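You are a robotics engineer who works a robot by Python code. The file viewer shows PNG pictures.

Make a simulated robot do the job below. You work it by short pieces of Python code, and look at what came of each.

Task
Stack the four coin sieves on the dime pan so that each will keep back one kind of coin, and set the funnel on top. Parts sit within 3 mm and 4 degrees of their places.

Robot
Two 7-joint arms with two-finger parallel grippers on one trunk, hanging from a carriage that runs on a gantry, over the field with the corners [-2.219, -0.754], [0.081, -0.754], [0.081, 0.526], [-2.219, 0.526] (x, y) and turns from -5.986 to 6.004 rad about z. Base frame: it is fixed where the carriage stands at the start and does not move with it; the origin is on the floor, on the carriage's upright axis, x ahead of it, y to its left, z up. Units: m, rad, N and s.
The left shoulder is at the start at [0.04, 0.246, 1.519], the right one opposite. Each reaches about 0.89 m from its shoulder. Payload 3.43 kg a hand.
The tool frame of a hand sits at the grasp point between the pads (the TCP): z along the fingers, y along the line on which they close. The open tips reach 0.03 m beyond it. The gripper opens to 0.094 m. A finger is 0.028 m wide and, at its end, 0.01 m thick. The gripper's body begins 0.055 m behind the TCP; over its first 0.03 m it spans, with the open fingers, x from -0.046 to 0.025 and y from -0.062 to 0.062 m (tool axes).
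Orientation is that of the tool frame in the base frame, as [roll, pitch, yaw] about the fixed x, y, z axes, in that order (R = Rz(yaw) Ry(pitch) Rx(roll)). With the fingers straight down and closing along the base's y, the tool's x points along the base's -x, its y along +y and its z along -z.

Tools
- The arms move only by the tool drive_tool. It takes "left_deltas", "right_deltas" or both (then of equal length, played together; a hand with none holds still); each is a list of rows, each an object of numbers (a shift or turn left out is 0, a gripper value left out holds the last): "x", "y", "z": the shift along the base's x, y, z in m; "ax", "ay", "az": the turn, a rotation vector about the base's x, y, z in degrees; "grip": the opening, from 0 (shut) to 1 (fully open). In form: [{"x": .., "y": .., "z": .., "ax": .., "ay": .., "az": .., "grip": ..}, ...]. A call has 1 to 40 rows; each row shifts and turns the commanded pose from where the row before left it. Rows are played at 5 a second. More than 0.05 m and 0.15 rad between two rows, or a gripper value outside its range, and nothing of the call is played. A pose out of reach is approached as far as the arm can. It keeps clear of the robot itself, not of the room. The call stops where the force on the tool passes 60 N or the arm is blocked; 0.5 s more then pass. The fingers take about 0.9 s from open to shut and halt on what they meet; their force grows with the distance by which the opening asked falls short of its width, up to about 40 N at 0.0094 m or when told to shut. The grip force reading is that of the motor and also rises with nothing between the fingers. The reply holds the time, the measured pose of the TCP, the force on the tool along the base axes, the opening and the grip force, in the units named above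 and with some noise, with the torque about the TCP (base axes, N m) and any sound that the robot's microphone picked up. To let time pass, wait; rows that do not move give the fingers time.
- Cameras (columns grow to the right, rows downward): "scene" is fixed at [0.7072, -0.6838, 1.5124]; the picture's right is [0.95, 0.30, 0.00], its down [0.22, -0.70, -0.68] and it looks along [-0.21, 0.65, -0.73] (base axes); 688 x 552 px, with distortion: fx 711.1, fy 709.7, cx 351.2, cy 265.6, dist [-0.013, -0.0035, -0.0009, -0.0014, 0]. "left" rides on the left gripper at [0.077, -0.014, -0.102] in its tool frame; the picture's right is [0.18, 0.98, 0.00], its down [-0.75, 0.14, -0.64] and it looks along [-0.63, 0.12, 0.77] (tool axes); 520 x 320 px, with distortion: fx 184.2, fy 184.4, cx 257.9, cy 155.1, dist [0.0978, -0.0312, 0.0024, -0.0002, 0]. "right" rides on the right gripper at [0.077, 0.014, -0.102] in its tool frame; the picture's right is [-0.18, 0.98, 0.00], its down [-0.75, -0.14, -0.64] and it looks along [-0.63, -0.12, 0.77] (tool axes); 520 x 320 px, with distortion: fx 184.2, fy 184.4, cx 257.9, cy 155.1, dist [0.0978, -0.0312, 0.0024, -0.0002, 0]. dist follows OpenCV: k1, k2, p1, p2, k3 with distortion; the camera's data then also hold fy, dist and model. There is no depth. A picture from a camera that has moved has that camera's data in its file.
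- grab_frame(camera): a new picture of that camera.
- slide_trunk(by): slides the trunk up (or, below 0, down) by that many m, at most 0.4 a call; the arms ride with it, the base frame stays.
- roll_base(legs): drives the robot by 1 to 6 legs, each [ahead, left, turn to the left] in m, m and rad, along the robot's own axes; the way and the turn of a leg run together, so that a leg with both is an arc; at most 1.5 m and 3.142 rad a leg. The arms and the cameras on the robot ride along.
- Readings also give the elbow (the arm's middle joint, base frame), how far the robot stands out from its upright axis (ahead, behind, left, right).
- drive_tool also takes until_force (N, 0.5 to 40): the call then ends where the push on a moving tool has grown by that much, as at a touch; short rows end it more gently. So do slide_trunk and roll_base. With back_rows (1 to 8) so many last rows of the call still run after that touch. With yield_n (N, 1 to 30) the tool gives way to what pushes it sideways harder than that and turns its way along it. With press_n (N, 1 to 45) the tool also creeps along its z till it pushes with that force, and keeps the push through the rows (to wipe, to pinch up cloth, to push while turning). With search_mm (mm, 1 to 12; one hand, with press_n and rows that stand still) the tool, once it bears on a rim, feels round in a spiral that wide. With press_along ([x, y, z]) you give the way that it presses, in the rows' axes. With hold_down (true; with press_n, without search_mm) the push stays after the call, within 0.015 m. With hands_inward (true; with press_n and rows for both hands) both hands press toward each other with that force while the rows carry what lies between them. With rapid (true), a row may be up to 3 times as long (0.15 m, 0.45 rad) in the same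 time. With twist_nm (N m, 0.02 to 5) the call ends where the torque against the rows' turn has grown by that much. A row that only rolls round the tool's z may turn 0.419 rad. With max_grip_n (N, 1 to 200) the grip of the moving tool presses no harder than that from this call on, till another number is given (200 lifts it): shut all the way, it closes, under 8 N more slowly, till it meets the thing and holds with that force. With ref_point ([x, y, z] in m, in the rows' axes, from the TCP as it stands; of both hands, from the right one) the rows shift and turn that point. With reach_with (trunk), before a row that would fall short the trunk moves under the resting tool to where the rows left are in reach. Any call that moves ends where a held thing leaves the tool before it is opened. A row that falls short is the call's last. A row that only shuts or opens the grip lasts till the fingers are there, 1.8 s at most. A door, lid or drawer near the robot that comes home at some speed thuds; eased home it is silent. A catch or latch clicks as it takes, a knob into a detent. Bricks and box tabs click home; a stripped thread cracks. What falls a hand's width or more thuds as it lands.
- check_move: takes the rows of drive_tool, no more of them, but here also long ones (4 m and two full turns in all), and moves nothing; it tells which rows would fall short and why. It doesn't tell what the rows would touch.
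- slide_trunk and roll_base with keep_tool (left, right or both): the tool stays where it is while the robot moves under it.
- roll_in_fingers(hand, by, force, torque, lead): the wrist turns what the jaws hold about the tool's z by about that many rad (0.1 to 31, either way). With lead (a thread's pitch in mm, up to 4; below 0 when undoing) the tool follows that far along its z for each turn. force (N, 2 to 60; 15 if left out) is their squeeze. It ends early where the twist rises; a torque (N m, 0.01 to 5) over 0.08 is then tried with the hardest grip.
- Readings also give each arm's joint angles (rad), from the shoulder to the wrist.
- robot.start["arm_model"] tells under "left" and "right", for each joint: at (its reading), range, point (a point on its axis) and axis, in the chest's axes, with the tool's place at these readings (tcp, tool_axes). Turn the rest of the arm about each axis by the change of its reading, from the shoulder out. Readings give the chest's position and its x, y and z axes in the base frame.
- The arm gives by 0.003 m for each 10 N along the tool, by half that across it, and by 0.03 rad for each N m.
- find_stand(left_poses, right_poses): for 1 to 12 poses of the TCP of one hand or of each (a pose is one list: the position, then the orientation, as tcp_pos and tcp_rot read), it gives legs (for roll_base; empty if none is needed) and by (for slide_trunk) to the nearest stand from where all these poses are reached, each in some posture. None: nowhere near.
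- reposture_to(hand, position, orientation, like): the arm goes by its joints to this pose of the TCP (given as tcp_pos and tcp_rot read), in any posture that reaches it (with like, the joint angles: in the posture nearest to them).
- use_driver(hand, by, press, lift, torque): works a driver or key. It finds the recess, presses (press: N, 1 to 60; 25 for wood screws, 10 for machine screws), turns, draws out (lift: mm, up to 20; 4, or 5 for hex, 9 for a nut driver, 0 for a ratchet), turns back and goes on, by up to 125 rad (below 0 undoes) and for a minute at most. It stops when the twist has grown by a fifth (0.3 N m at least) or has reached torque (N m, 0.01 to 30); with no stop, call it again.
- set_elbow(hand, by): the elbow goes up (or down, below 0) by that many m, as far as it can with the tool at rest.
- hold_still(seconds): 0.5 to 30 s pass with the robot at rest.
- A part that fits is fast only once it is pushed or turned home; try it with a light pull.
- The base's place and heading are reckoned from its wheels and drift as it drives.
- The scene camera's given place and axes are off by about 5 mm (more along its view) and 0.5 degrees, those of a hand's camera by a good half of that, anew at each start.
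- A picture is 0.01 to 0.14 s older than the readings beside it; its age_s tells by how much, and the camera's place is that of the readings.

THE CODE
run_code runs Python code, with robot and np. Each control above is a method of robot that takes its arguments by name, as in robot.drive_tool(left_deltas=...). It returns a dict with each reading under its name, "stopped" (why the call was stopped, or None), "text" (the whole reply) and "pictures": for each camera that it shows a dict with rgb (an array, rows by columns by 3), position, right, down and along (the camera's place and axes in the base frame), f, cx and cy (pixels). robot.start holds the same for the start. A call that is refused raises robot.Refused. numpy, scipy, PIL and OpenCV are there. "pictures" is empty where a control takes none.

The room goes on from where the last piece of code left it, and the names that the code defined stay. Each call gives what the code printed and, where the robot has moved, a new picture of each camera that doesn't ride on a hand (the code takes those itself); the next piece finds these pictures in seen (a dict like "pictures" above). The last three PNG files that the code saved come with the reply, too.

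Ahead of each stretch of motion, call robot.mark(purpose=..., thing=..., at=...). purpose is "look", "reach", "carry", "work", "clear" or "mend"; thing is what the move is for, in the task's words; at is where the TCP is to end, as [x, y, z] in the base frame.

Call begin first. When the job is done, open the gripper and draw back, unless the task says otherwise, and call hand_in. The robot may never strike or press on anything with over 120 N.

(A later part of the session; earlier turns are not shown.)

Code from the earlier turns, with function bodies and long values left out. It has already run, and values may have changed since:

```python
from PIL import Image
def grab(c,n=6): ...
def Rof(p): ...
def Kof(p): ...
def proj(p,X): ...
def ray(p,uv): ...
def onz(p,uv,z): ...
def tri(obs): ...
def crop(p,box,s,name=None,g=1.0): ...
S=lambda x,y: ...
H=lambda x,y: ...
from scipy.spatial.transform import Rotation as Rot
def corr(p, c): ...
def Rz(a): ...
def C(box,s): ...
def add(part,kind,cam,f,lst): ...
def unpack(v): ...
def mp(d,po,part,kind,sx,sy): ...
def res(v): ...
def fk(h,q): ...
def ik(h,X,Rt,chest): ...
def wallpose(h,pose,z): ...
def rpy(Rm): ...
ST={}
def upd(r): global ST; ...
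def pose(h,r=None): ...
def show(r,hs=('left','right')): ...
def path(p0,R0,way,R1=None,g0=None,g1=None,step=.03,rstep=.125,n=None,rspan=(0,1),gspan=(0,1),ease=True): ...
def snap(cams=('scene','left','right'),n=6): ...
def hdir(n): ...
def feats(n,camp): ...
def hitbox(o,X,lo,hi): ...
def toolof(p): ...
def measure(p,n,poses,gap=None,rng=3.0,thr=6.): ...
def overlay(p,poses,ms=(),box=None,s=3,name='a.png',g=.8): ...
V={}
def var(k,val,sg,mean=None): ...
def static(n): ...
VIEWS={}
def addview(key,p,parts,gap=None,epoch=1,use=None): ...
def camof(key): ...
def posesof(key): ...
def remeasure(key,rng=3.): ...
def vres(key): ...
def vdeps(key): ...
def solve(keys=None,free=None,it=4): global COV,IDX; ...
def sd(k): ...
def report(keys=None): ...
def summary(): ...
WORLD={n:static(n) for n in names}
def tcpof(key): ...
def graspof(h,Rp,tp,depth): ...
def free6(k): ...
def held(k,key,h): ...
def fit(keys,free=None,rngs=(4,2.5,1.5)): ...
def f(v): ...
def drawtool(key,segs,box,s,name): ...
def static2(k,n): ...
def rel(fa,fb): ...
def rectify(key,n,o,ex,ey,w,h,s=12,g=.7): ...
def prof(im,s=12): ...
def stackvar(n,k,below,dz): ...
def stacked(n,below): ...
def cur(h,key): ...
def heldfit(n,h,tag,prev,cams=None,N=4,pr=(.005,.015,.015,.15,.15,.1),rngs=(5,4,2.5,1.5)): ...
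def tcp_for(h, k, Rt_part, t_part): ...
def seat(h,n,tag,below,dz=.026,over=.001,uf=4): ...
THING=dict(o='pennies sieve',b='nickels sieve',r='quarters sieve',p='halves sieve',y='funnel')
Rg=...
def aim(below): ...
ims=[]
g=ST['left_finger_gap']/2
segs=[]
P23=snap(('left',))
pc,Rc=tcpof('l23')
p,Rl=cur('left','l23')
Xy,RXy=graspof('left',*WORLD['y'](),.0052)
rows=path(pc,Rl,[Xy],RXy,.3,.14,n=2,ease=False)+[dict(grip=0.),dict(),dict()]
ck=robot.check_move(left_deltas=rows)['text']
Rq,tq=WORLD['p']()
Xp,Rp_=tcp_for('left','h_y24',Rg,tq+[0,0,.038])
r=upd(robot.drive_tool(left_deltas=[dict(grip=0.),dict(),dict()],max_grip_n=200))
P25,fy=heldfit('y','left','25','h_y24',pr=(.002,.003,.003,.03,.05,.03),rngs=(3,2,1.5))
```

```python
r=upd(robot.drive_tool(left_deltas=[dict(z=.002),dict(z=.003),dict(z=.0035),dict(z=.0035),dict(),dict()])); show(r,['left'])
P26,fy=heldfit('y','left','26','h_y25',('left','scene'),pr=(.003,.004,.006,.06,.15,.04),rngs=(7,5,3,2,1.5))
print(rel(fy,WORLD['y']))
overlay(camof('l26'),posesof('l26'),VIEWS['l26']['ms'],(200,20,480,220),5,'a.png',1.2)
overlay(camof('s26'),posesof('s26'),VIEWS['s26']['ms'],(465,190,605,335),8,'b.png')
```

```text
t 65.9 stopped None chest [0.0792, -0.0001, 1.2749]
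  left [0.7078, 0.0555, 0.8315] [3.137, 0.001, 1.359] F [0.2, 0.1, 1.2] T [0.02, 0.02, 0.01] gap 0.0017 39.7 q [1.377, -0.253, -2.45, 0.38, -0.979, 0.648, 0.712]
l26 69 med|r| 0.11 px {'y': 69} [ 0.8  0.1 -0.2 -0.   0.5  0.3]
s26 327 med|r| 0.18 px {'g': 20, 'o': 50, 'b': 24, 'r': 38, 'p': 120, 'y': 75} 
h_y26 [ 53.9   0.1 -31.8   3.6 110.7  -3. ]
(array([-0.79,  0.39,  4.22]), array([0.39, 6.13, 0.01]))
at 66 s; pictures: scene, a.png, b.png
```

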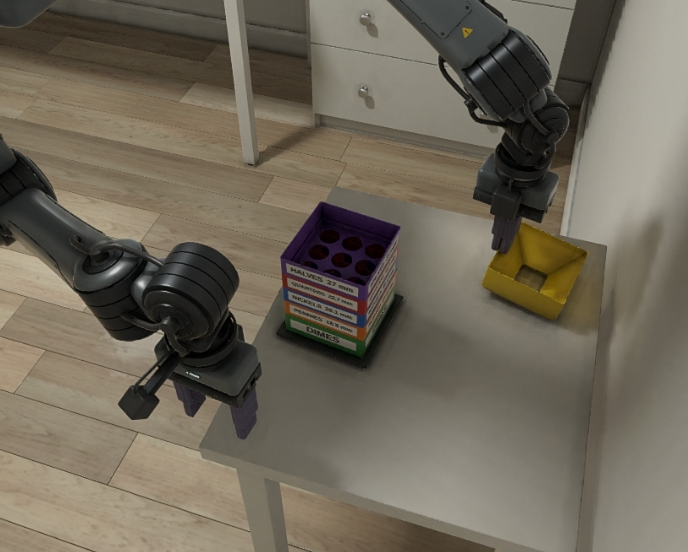

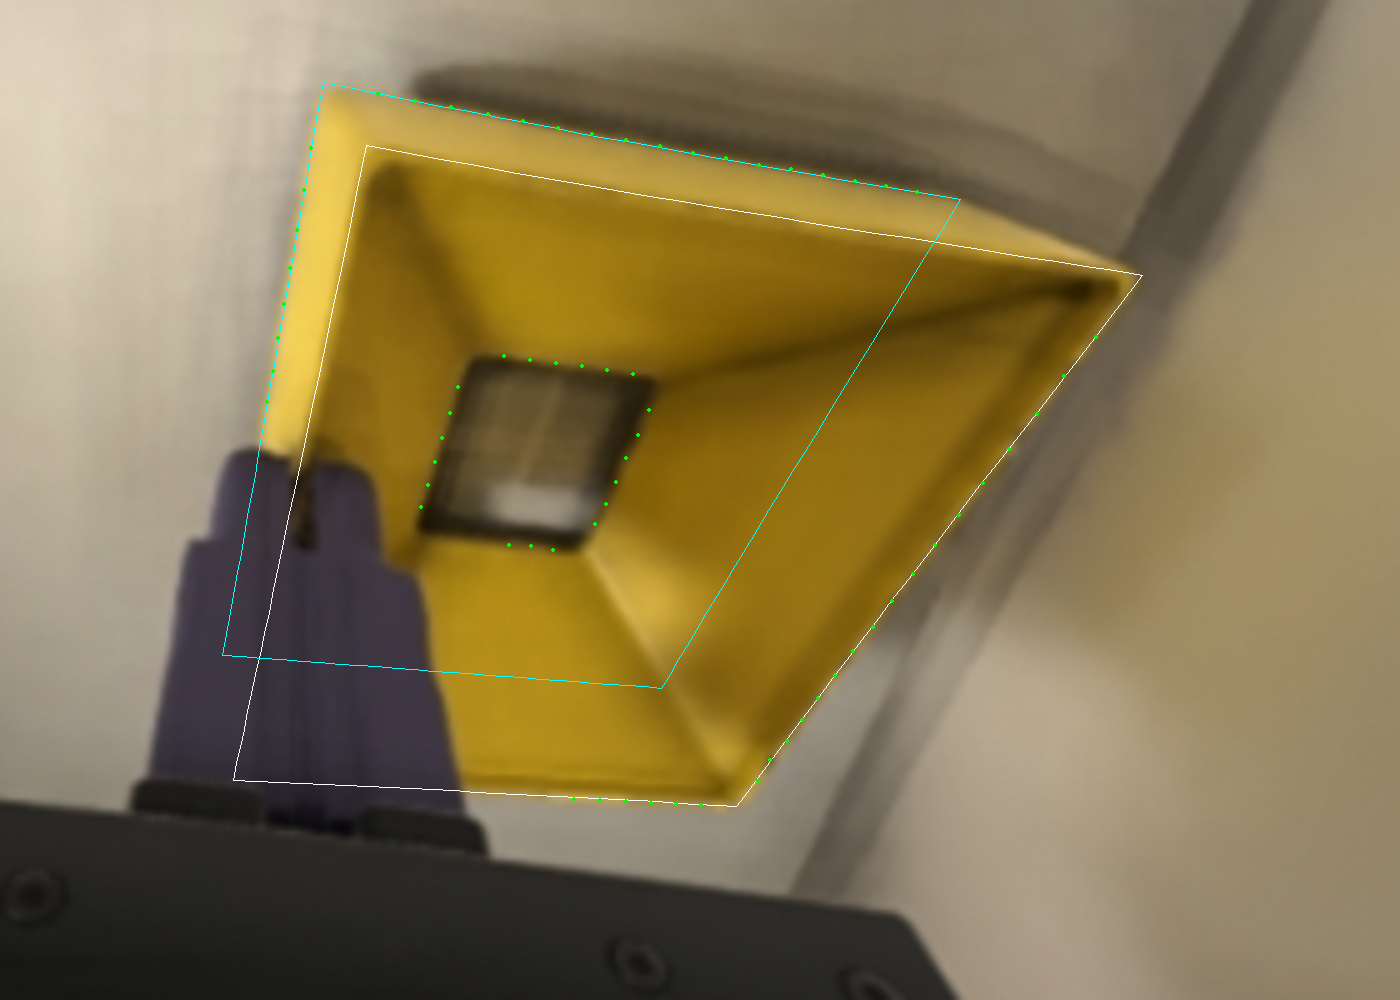

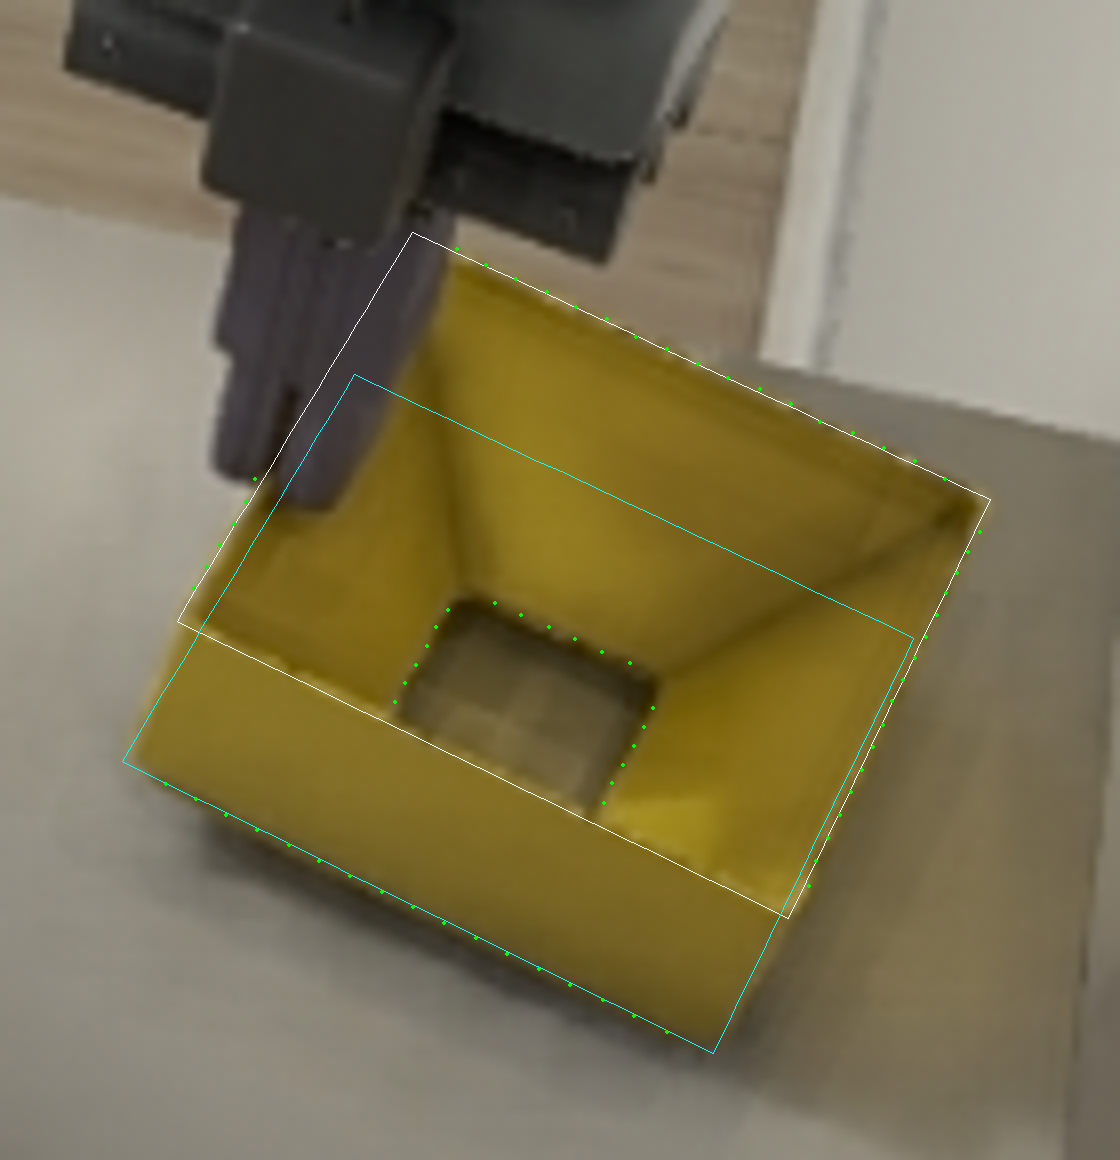

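```python
pc,Rc=tcpof('l26'); Ry_,ty=WORLD['y'](); tip=pc+Rc@[0,0,.028]
Rl_=Rot.from_rotvec(Ry_@[0,-np.radians(9),0]).as_matrix()
p2=tip+[-.002,0,.010]+Rl_@(pc-tip)
rows=path(pc,Rc,[p2],Rl_@Rc,n=5)+[dict(),dict()]
ck=robot.check_move(left_deltas=rows)['text']; print(ck)
if 'every row' in ck:
    r=upd(robot.drive_tool(left_deltas=rows)); show(r,['left'])
    var('h_yt',V['h_y26'][0]+[0,0,-.004,0,.08,0],1)
    P27,fy=heldfit('y','left','27','h_yt',('left','scene'),pr=(.003,.004,.008,.06,.2,.04),rngs=(8,6,4,3,2,1.5))
    print(rel(fy,WORLD['y']))
    def pinch(k):
        v=V[k][0]; return ((v[:3]+Rot.from_rotvec(v[3:]).apply([-.0544,0,0]))*1000).round(2),np.degrees(v[3:]).round(2)
    for k in('h_y25','h_y26','h_y27'): print(pinch(k))
    overlay(camof('l27'),posesof('l27'),VIEWS['l27']['ms'],(200,20,480,220),5,'a.png',1.2)
    overlay(camof('s27'),posesof('s27'),VIEWS['s27']['ms'],(465,190,605,335),8,'b.png')
```

```text
every row is in reach
t 67.4 stopped None chest [0.0792, -0.0002, 1.2757]
  left [0.7013, 0.0549, 0.8405] [2.988, 0.002, 1.357] F [0.3, -0.5, -0.3] T [0.01, 0.05, -0.02] gap 0.0015 39.8 q [1.447, 0.023, -2.054, 0.857, -0.993, 0.112, 0.723]
l27 68 med|r| 0.16 px {'y': 68} [-0.7  0.1 -0.4  0.3 -0.2  0. ]
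s27 324 med|r| 0.20 px {'g': 20, 'o': 50, 'b': 24, 'r': 38, 'p': 117, 'y': 75} 
h_y27 [ 53.9   0.1 -36.    6.  194.4  -1.9]
(array([-2.77, -0.91, 17.81]), array([0.29, 2.27, 0.06]))
(array([ -0.64,   0.37, -24.89]), array([ 0.09,  1.08, -0.22]))
(array([ -0.18,   0.23, -25.78]), array([ 0.21,  6.34, -0.17]))
(array([  0.48,   0.15, -25.51]), array([ 0.34, 11.14, -0.11]))
at 67 s; pictures: scene, a.png, b.png
```

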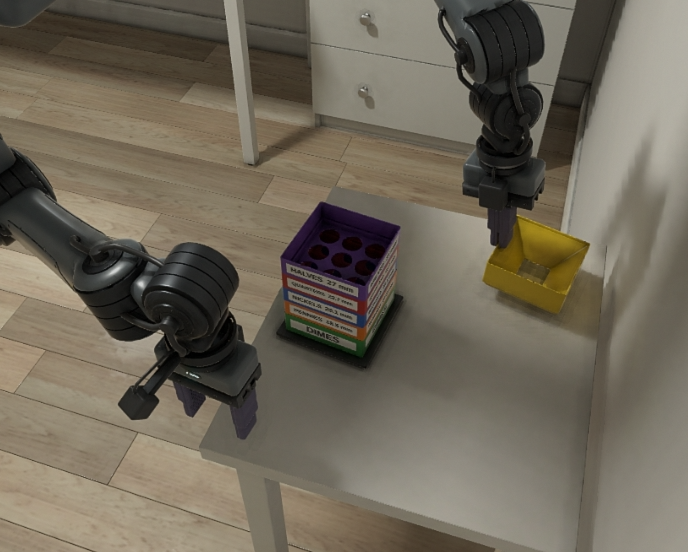

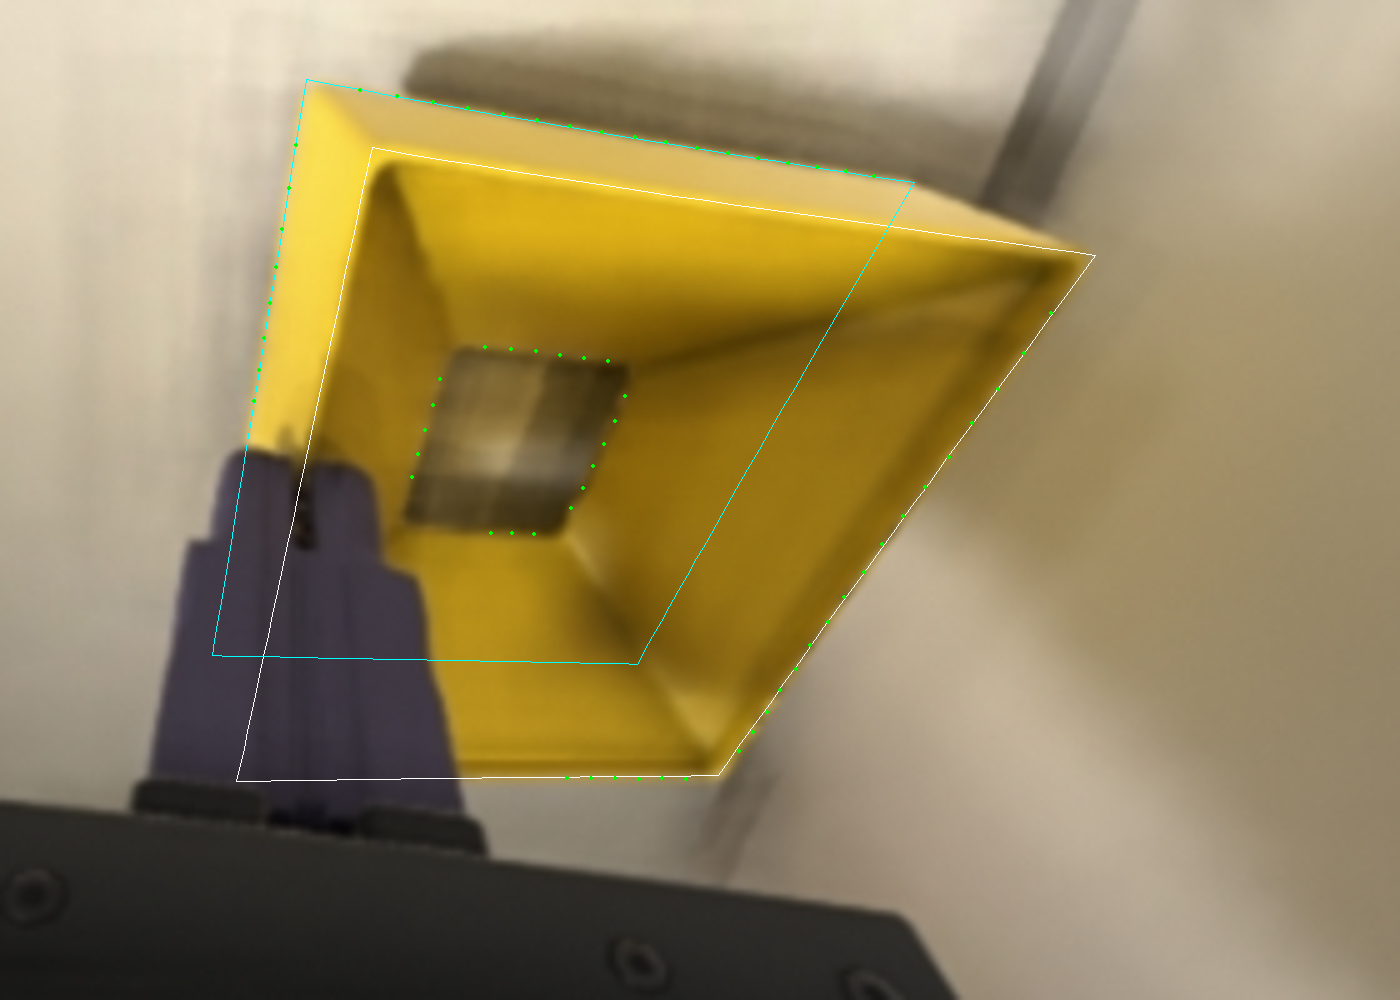

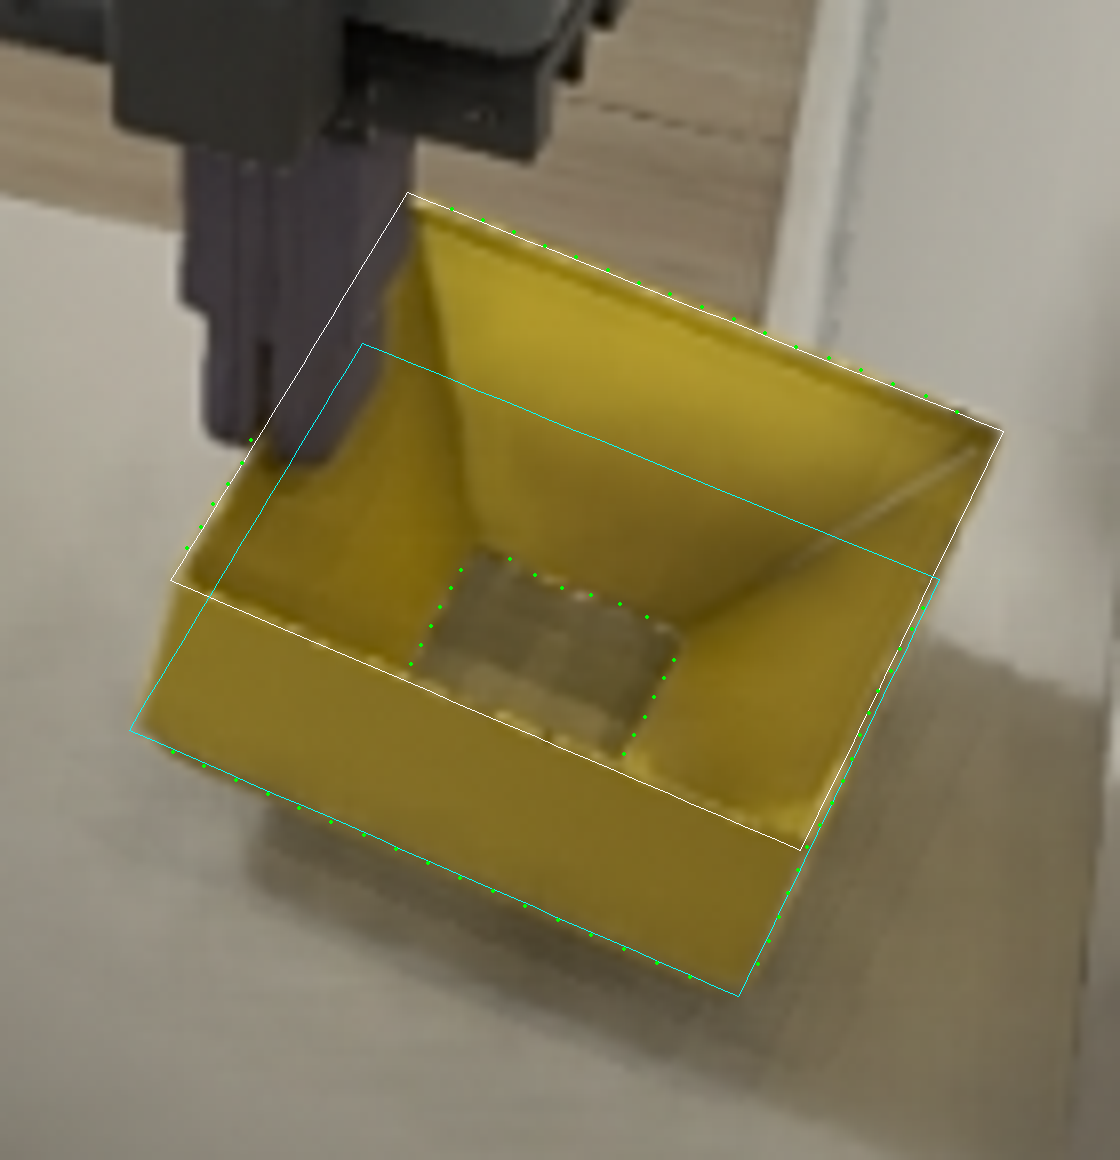

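```python
r=upd(robot.hold_still(seconds=3)); show(r,['left'])
P28,fy=heldfit('y','left','28','h_y27',('left','scene'),pr=(.003,.004,.008,.06,.2,.04),rngs=(4,3,2,1.5))
for k in('h_y27','h_y28'): print(pinch(k))
print(rel(fy,WORLD['y']))
a=P27['left']['rgb'][20:220,200:480]; b=P28['left']['rgb'][20:220,200:480]
Image.fromarray(np.clip(128+4*(b-a),0,255).astype(np.uint8)).resize((1120,800),Image.BICUBIC).save('a.png')
Xp,Rp_=tcp_for('left','h_y28',Rg,WORLD['p']()[1]+[0,0,.038]); print(Xp,rpy(Rp_))
for cz in (1.38,1.42,1.45):
    q,e,mg,el=ik('left',Xp+[0,0,.02],Rp_,np.array([.0793,0,cz])); print(cz,round(e,1),round(mg,2),q.round(2))
```

```text
t 70.4 stopped None chest [0.0792, -0.0001, 1.2756]
  left [0.7012, 0.0552, 0.8403] [2.988, 0.002, 1.357] F [-0.7, 0.3, 0.0] T [0.04, 0.07, 0.04] gap 0.0014 40.0 q [1.447, 0.023, -2.056, 0.857, -0.993, 0.113, 0.723]
l28 68 med|r| 0.13 px {'y': 68} [-0.7  0.1 -0.3  0.3 -0.2  0. ]
s28 324 med|r| 0.20 px {'g': 20, 'o': 50, 'b': 24, 'r': 38, 'p': 116, 'y': 76} 
h_y28 [ 53.9   0.1 -36.    5.9 195.9  -1.8]
(array([  0.48,   0.15, -25.51]), array([ 0.34, 11.14, -0.11]))
(array([  0.49,   0.15, -25.4 ]), array([ 0.34, 11.22, -0.1 ]))
(array([-2.98, -0.71, 17.52]), array([0.3 , 2.4 , 0.06]))
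[ 0.46112521 -0.09283395  0.96075977] [np.float64(2.94569191891751), np.float64(0.006008196309694291), np.float64(1.4530107824636758)]
1.38 0.0 0.19 [ 0.23 -0.11 -0.86  1.74 -0.1  -1.82 -0.72]
1.42 0.0 0.26 [ 0.19 -0.14 -0.74  1.63 -0.59 -1.73 -0.36]
1.45 0.0 0.3 [ 0.21 -0.1  -0.78  1.56 -0.58 -1.64 -0.32]
at 70 s; pictures: scene, a.png
```

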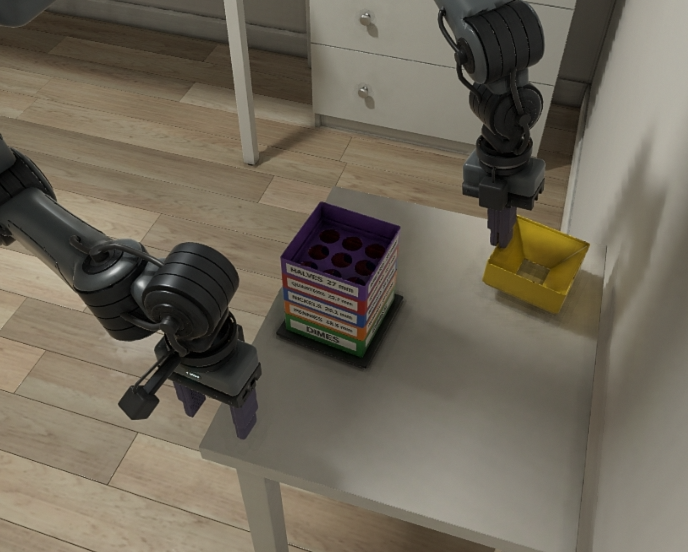

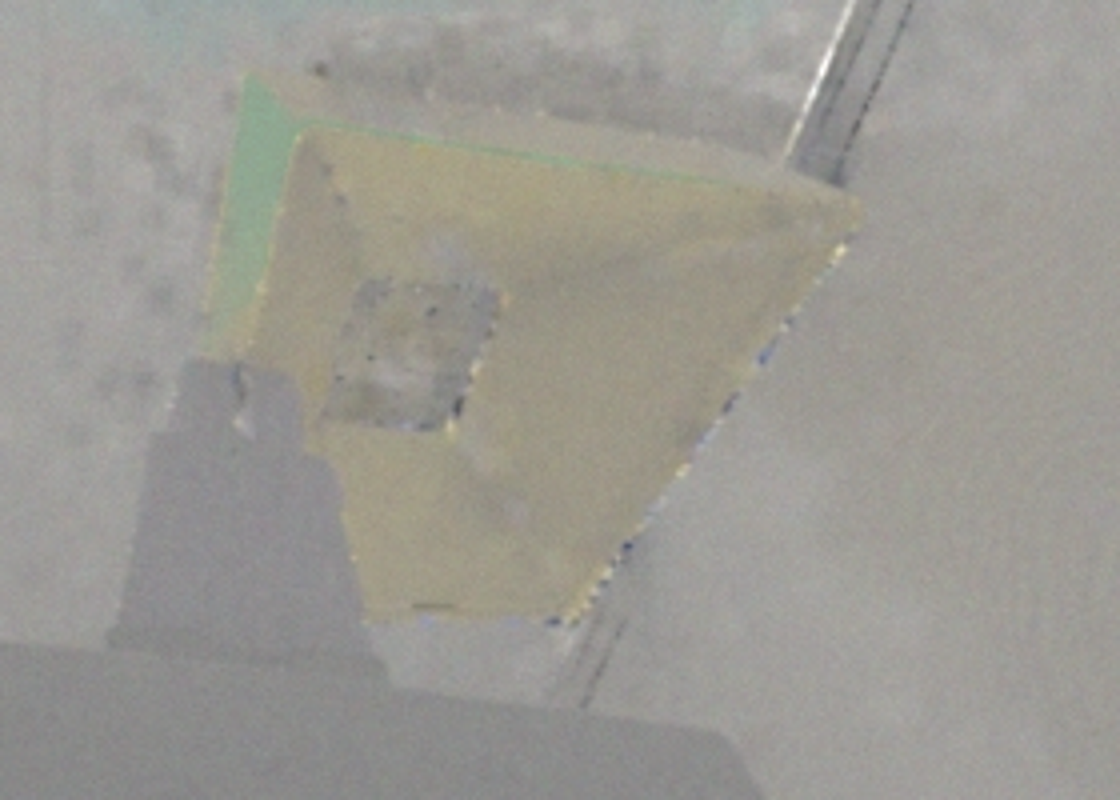

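```python
r=upd(robot.slide_trunk(by=.14)); show(r)
P29,fy=heldfit('y','left','29','h_y28',pr=(.003,.004,.008,.06,.2,.04),rngs=(4,3,2,1.5)); print(pinch('h_y29'))
dv=V['h_y29'][0]-V['h_y28'][0]
if r['stopped'] is None and abs(dv[2])<.002 and np.abs(dv[3:]).max()<.03:
    WORLD['aim']=aim('p'); Ra,ta=WORLD.pop('aim')()
    p,Rl=cur('left','l29'); Xp,Rp_=tcp_for('left','h_y28',Ra,ta+[0,.0003,.038]); Xh=Xp+[0,0,.018]
    rows=path(p,Rl,[p*.75*[1,1,0]+Xh*.25*[1,1,0]+[0,0,.993],p*.25*[1,1,0]+Xh*.75*[1,1,0]+[0,0,.993],Xh],Rp_,step=.024,rspan=(0,.6))
    ck=robot.check_move(left_deltas=rows)['text']; print(len(rows),ck)
    if 'every row' in ck:
        r=upd(robot.drive_tool(left_deltas=rows)); show(r,['left'])
        P30,fy=heldfit('y','left','30','h_y28',('left','scene'),6,pr=(.002,.002,.003,.03,.05,.02),rngs=(4,3,2,1.5)); print(pinch('h_y30'))
        print(rel(fy,WORLD['p']),rel(fy,WORLD['g']))
        overlay(camof('l30'),posesof('l30'),VIEWS['l30']['ms'],(180,0,520,220),5,'a.png')
        overlay(camof('s30'),posesof('s30'),VIEWS['s30']['ms'],(260,140,420,380),6,'b.png')
```

```text
t 72.7 stopped None chest [0.0797, -0.0012, 1.4131]
  left [0.7009, 0.0561, 0.9812] [2.988, 0.002, 1.357] F [0.4, 0.6, -0.6] T [0.02, 0.04, 0.04] gap 0.0014 40.3 q [1.449, 0.026, -2.049, 0.864, -0.998, 0.108, 0.723]
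  right [0.4487, -0.3195, 0.9703] [-3.138, -0.003, -1.698] F [-0.7, 0.2, 0.8] T [-0.05, 0.03, 0.01] gap 0.0567 0.1 q [-0.065, -0.192, 0.419, 2.021, -0.457, -1.911, -1.447]
l29 125 med|r| 0.12 px {'g': 8, 'o': 9, 'b': 9, 'r': 31, 'y': 68} [-0.3 -1.6  0.4  1.5  0.2  0.9]
h_y29 [ 53.9   0.2 -36.2   2.1 197.   -2. ]
(array([  0.56,   0.28, -25.55]), array([ 0.12, 11.29, -0.11]))
  cam-vs-reading [-0.8  1.2 -0.4] [ 0.3 -2.   3. ]
16 every row is in reach
t 76.3 stopped None chest [0.0807, -0.0014, 1.4183]
  left [0.4612, -0.0944, 0.9781] [2.947, 0.006, 1.449] F [0.4, 0.9, -0.4] T [-0.04, 0.07, -0.02] gap 0.0014 39.9 q [1.36, -0.11, -1.918, 1.52, -1.22, -0.387, 1.508]
l30 71 med|r| 0.20 px {'p': 5, 'y': 66} [ 1.2 -0.3  1.4  0.3  0.2  0.4]
s30 233 med|r| 0.22 px {'g': 21, 'o': 50, 'b': 23, 'r': 39, 'p': 22, 'y': 78} 
h_y30 [ 53.2   0.3 -36.4   8.5 187.   -1.9]
(array([ -0.22,   0.32, -26.3 ]), array([ 0.49, 10.72, -0.11]))
(array([-0.42, -0.74, 55.13]), array([ 0.3 , -0.56, -0.19])) (array([  0.78,  -2.07, 159.12]), array([ 0.3 , -0.56, -0.2 ]))
at 76 s; pictures: scene, a.png, b.png
```

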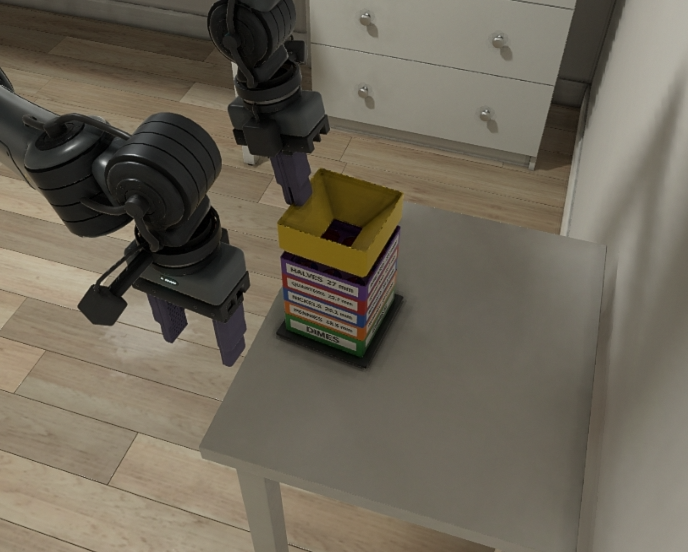

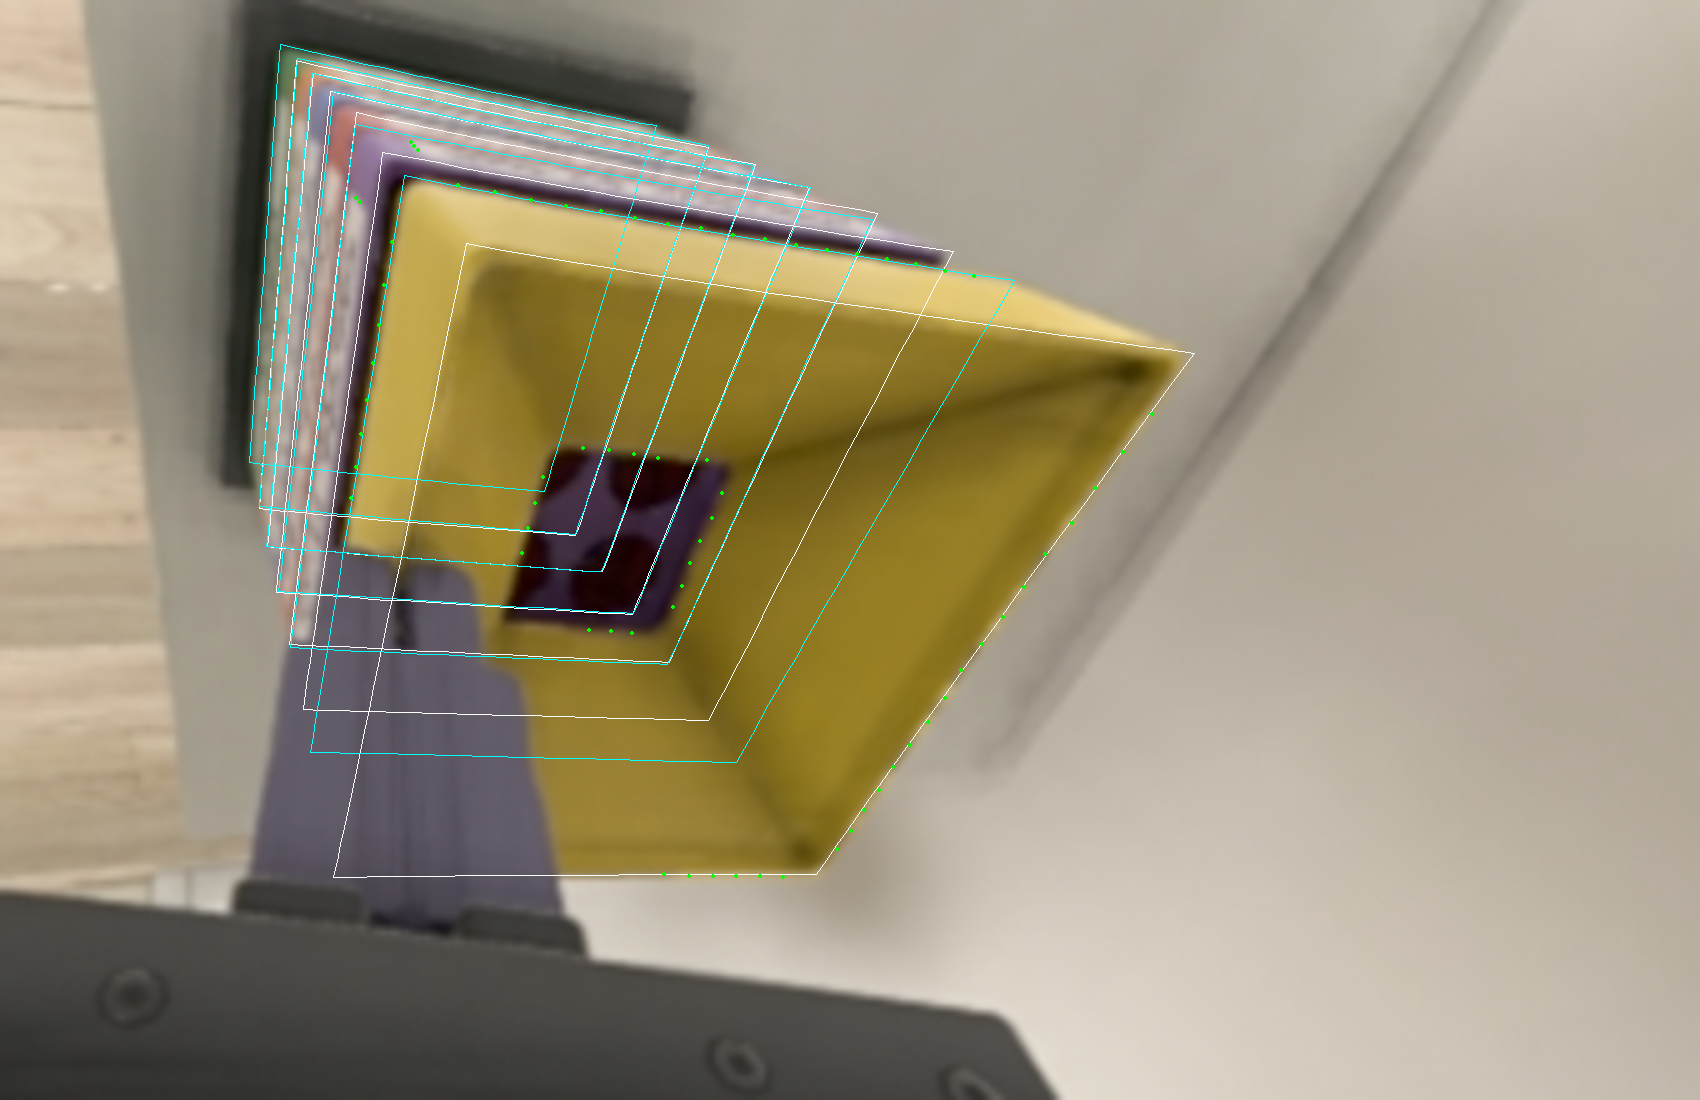

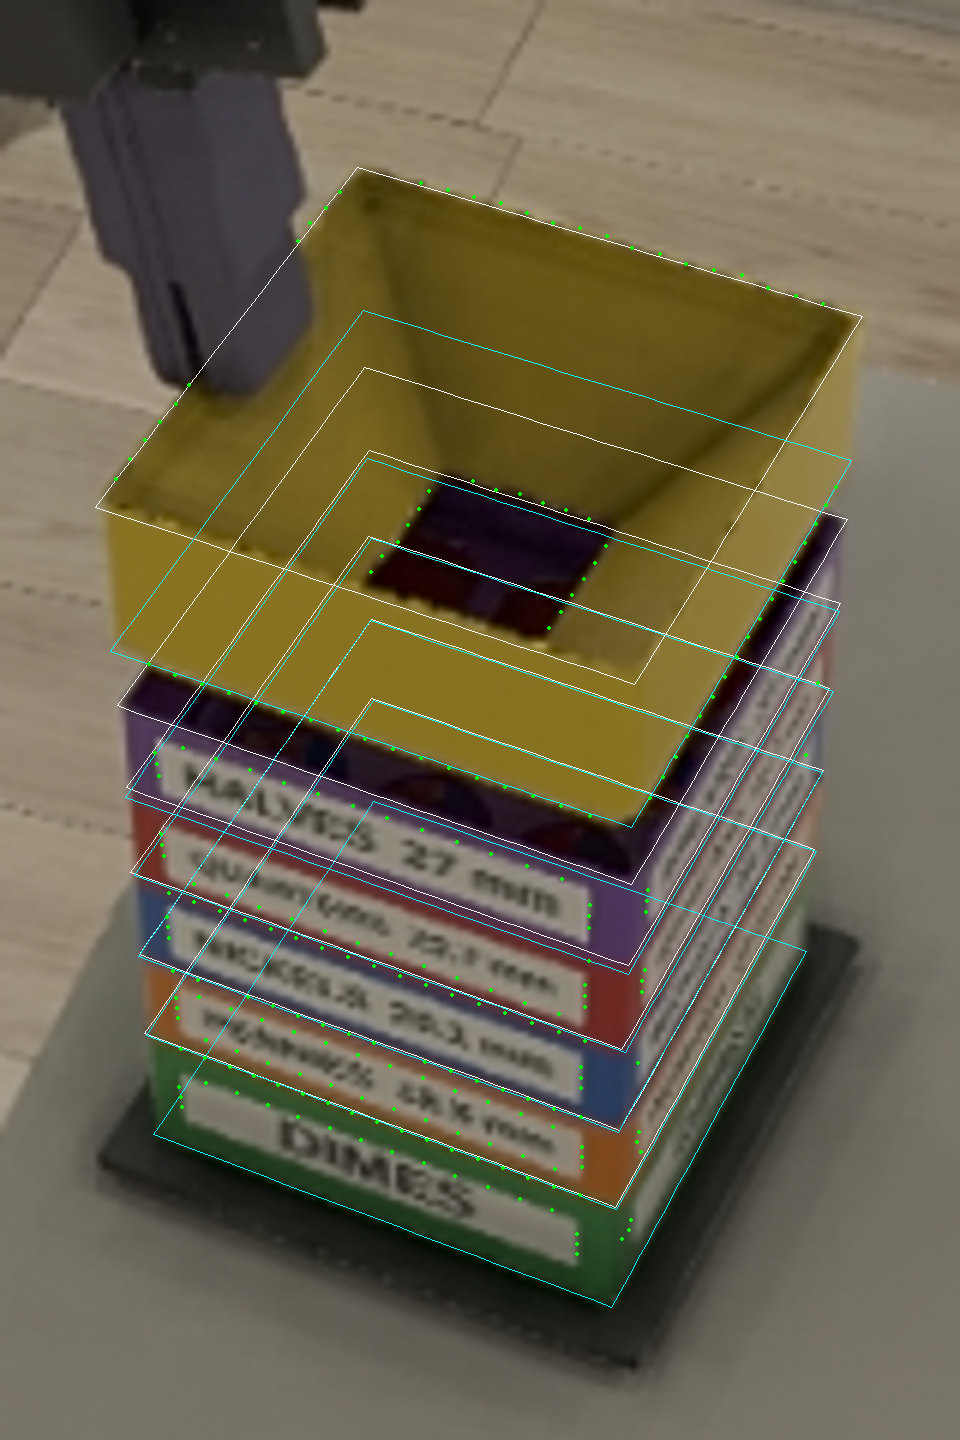

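```python
rows=[dict(x=-.0002,y=.0001,z=-.0035),dict(x=-.0001,y=.0001,z=-.0035)]+[dict(z=-.0025)]*2+[dict(z=-.0018)]*3
r=upd(robot.drive_tool(left_deltas=rows,until_force=3)); show(r,['left'])
P31,fy=heldfit('y','left','31','h_y30',('left','scene'),6,pr=(.002,.002,.003,.03,.05,.02),rngs=(4,3,2,1.5)); print(pinch('h_y31'))
print(rel(fy,WORLD['p']),rel(fy,WORLD['g']))
crop(P31['left'],(190,0,440,190),6,'a.png')
crop(P31['scene'],(260,140,420,380),6,'b.png',.7)
```

```text
t 78.5 stopped stopped in row 7 (left hand): the force on the tool changed by as much as was asked; the commanded pose now lies on the row's line, as far along as the tool got chest [0.0807, -0.0014, 1.4183]
  left [0.462, -0.0945, 0.9597] [2.947, 0.004, 1.449] F [0.7, 0.0, 0.4] T [0.07, -0.02, -0.01] gap 0.0014 39.9 q [1.33, -0.117, -1.943, 1.485, -1.187, -0.405, 1.478]
l31 68 med|r| 0.12 px {'y': 68} [-0.3 -0.5  0.   0.  -0.3 -0.2]
s31 229 med|r| 0.21 px {'g': 20, 'o': 51, 'b': 24, 'r': 41, 'p': 14, 'y': 79} 
h_y31 [ 54.    0.1 -36.7  -1.3 188.1  -1.6]
(array([  0.55,   0.2 , -26.49]), array([-0.07, 10.78, -0.09]))
(array([-0.34,  0.69, 38.65]), array([-0.33, -0.58, -0.14])) (array([  0.86,  -0.64, 142.64]), array([-0.33, -0.58, -0.15]))
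at 79 s; pictures: scene, a.png, b.png
```

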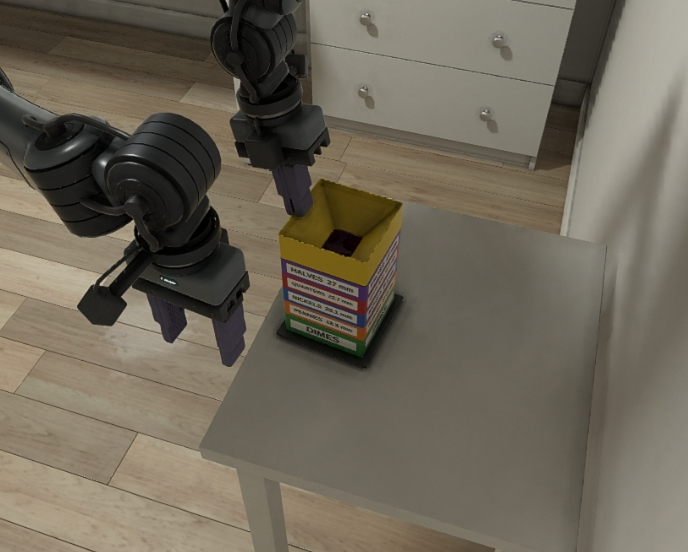

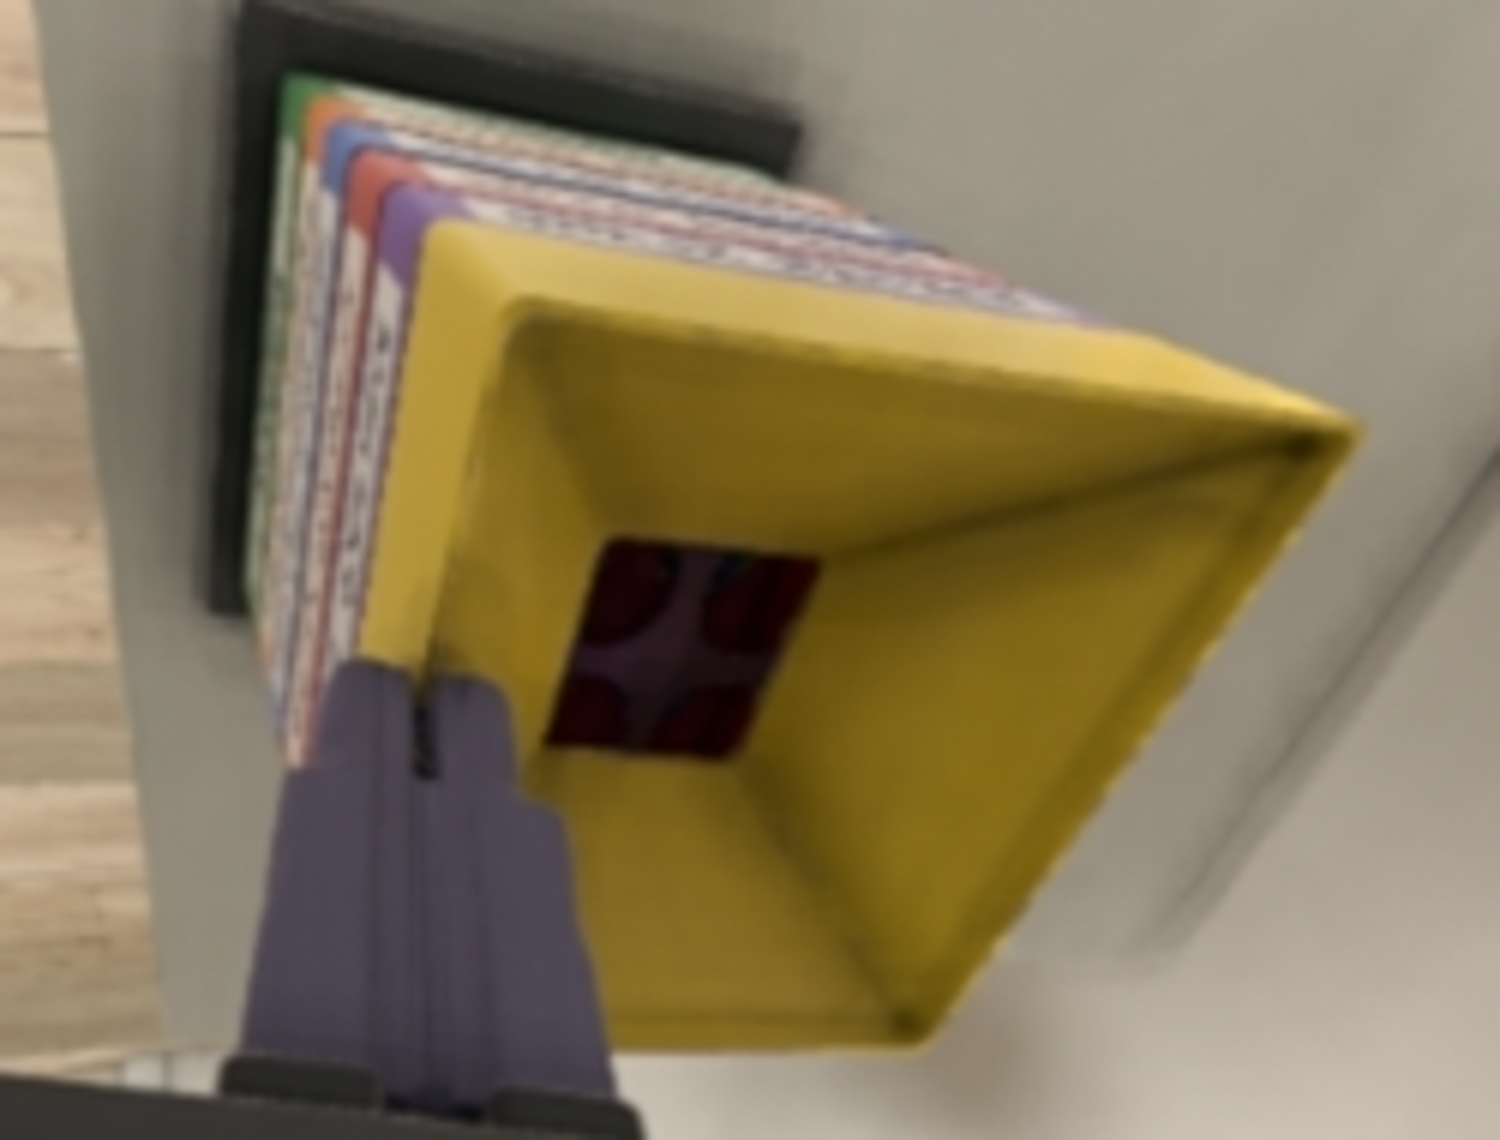

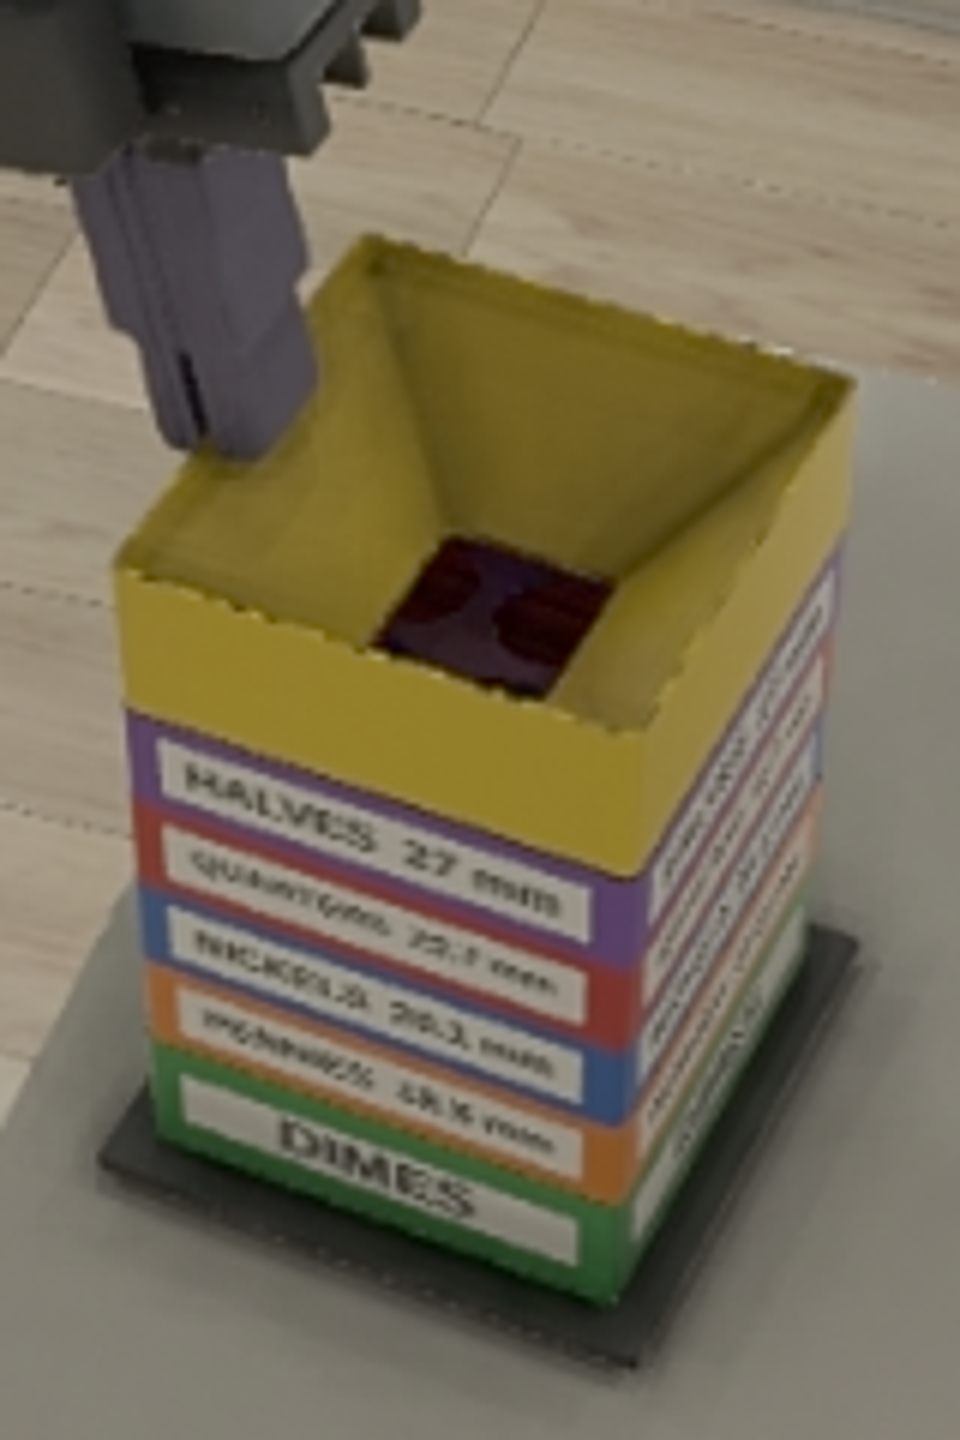

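```python
pl,Rl=pose('left'); Xe=np.array([.41,-.01,1.045])
robot.mark(purpose='clear',thing='funnel',at=Xe.tolist())
rows=[dict(grip=.2)]+path(pl,Rl,[pl+[-.004,.002,.03],Xe],None,.2,1.,step=.03,gspan=(.25,1))
ck=robot.check_move(left_deltas=rows)['text']; print(ck)
r=upd(robot.drive_tool(left_deltas=rows)); show(r)
P32=snap(n=8)
stacked('y','p'); V['k_y'][0][2]=V['k_y'][1][2]=.038; V['k_y'][2][2]=.002
for n in 'obrpy': V['k_'+n][2][:2]=.003; V['k_'+n][2][3]=.05
addview('s32',P32['scene'],WORLD); addview('l32',P32['left'],WORLD,r['left_finger_gap']); addview('r32',P32['right'],WORLD,r['right_finger_gap'])
var('s_gf',V['s_g'][0],[.004,.004,.04])
fit(['s32','l32','r32'],['n_l32','n_r32']+['k_'+n for n in 'obrpy'],(3,2,1.5)); report(['s32','l32','r32'])
for n,b in zip('obrpy','gobrp'): print(THING[n],'on the one below',rel(WORLD[n],WORLD[b]),'on the pan',rel(WORLD[n],WORLD['g']))
overlay(camof('l32'),posesof('l32'),VIEWS['l32']['ms'],(200,0,520,220),5,'a.png')
crop(P32['scene'],(260,150,420,380),6,'b.png',.7)
crop(P32['left'],(200,0,520,220),5,'c.png')
```

```text
every row is in reach
t 81.0 stopped None chest [0.0798, -0.0005, 1.4156]
  left [0.4084, -0.0082, 1.0448] [2.937, 0.006, 1.449] F [0.3, 0.1, 0.4] T [0.01, 0.03, 0.0] gap 0.0937 0.1 q [1.607, 0.073, -1.974, 2.047, -1.243, -0.346, 1.827]
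  right [0.4483, -0.3198, 0.9704] [-3.138, -0.001, -1.698] F [0.3, 0.3, -0.1] T [-0.01, 0.0, 0.03] gap 0.0567 0.1 q [-0.066, -0.192, 0.421, 2.019, -0.457, -1.909, -1.447]
s32 234 med|r| 0.16 px {'g': 20, 'o': 40, 'b': 26, 'r': 52, 'p': 10, 'y': 86} 
l32 68 med|r| 0.23 px {'y': 68} [ 0.4 -1.  -1.5  1.   0.8 -0.2]
r32 15 med|r| 0.14 px {'o': 7, 'b': 8} [-0.3  0.   0.  -0.  -0.4  0. ]
pennies sieve on the one below (array([ 0.17,  0.27, 26.17]), array([0.  , 0.  , 0.08])) on the pan (array([ 0.17,  0.27, 26.17]), array([0.  , 0.  , 0.08]))
nickels sieve on the one below (array([-0.42, -0.3 , 26.21]), array([0.  , 0.  , 0.06])) on the pan (array([-0.26, -0.03, 52.38]), array([0.  , 0.  , 0.14]))
quarters sieve on the one below (array([ 0.92, -1.07, 26.15]), array([ 0. ,  0. , -0.2])) on the pan (array([ 0.67, -1.1 , 78.53]), array([ 0.  ,  0.  , -0.06]))
halves sieve on the one below (array([ 0.62, -0.29, 26.18]), array([ 0.  ,  0.  , -0.04])) on the pan (array([  1.29,  -1.39, 104.71]), array([ 0. ,  0. , -0.1]))
funnel on the one below (array([-0.3 ,  0.86, 36.59]), array([ 0. ,  0. , -0.1])) on the pan (array([  0.99,  -0.53, 141.3 ]), array([ 0.  ,  0.  , -0.21]))
at 81 s; pictures: scene, a.png, b.png, c.png
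```

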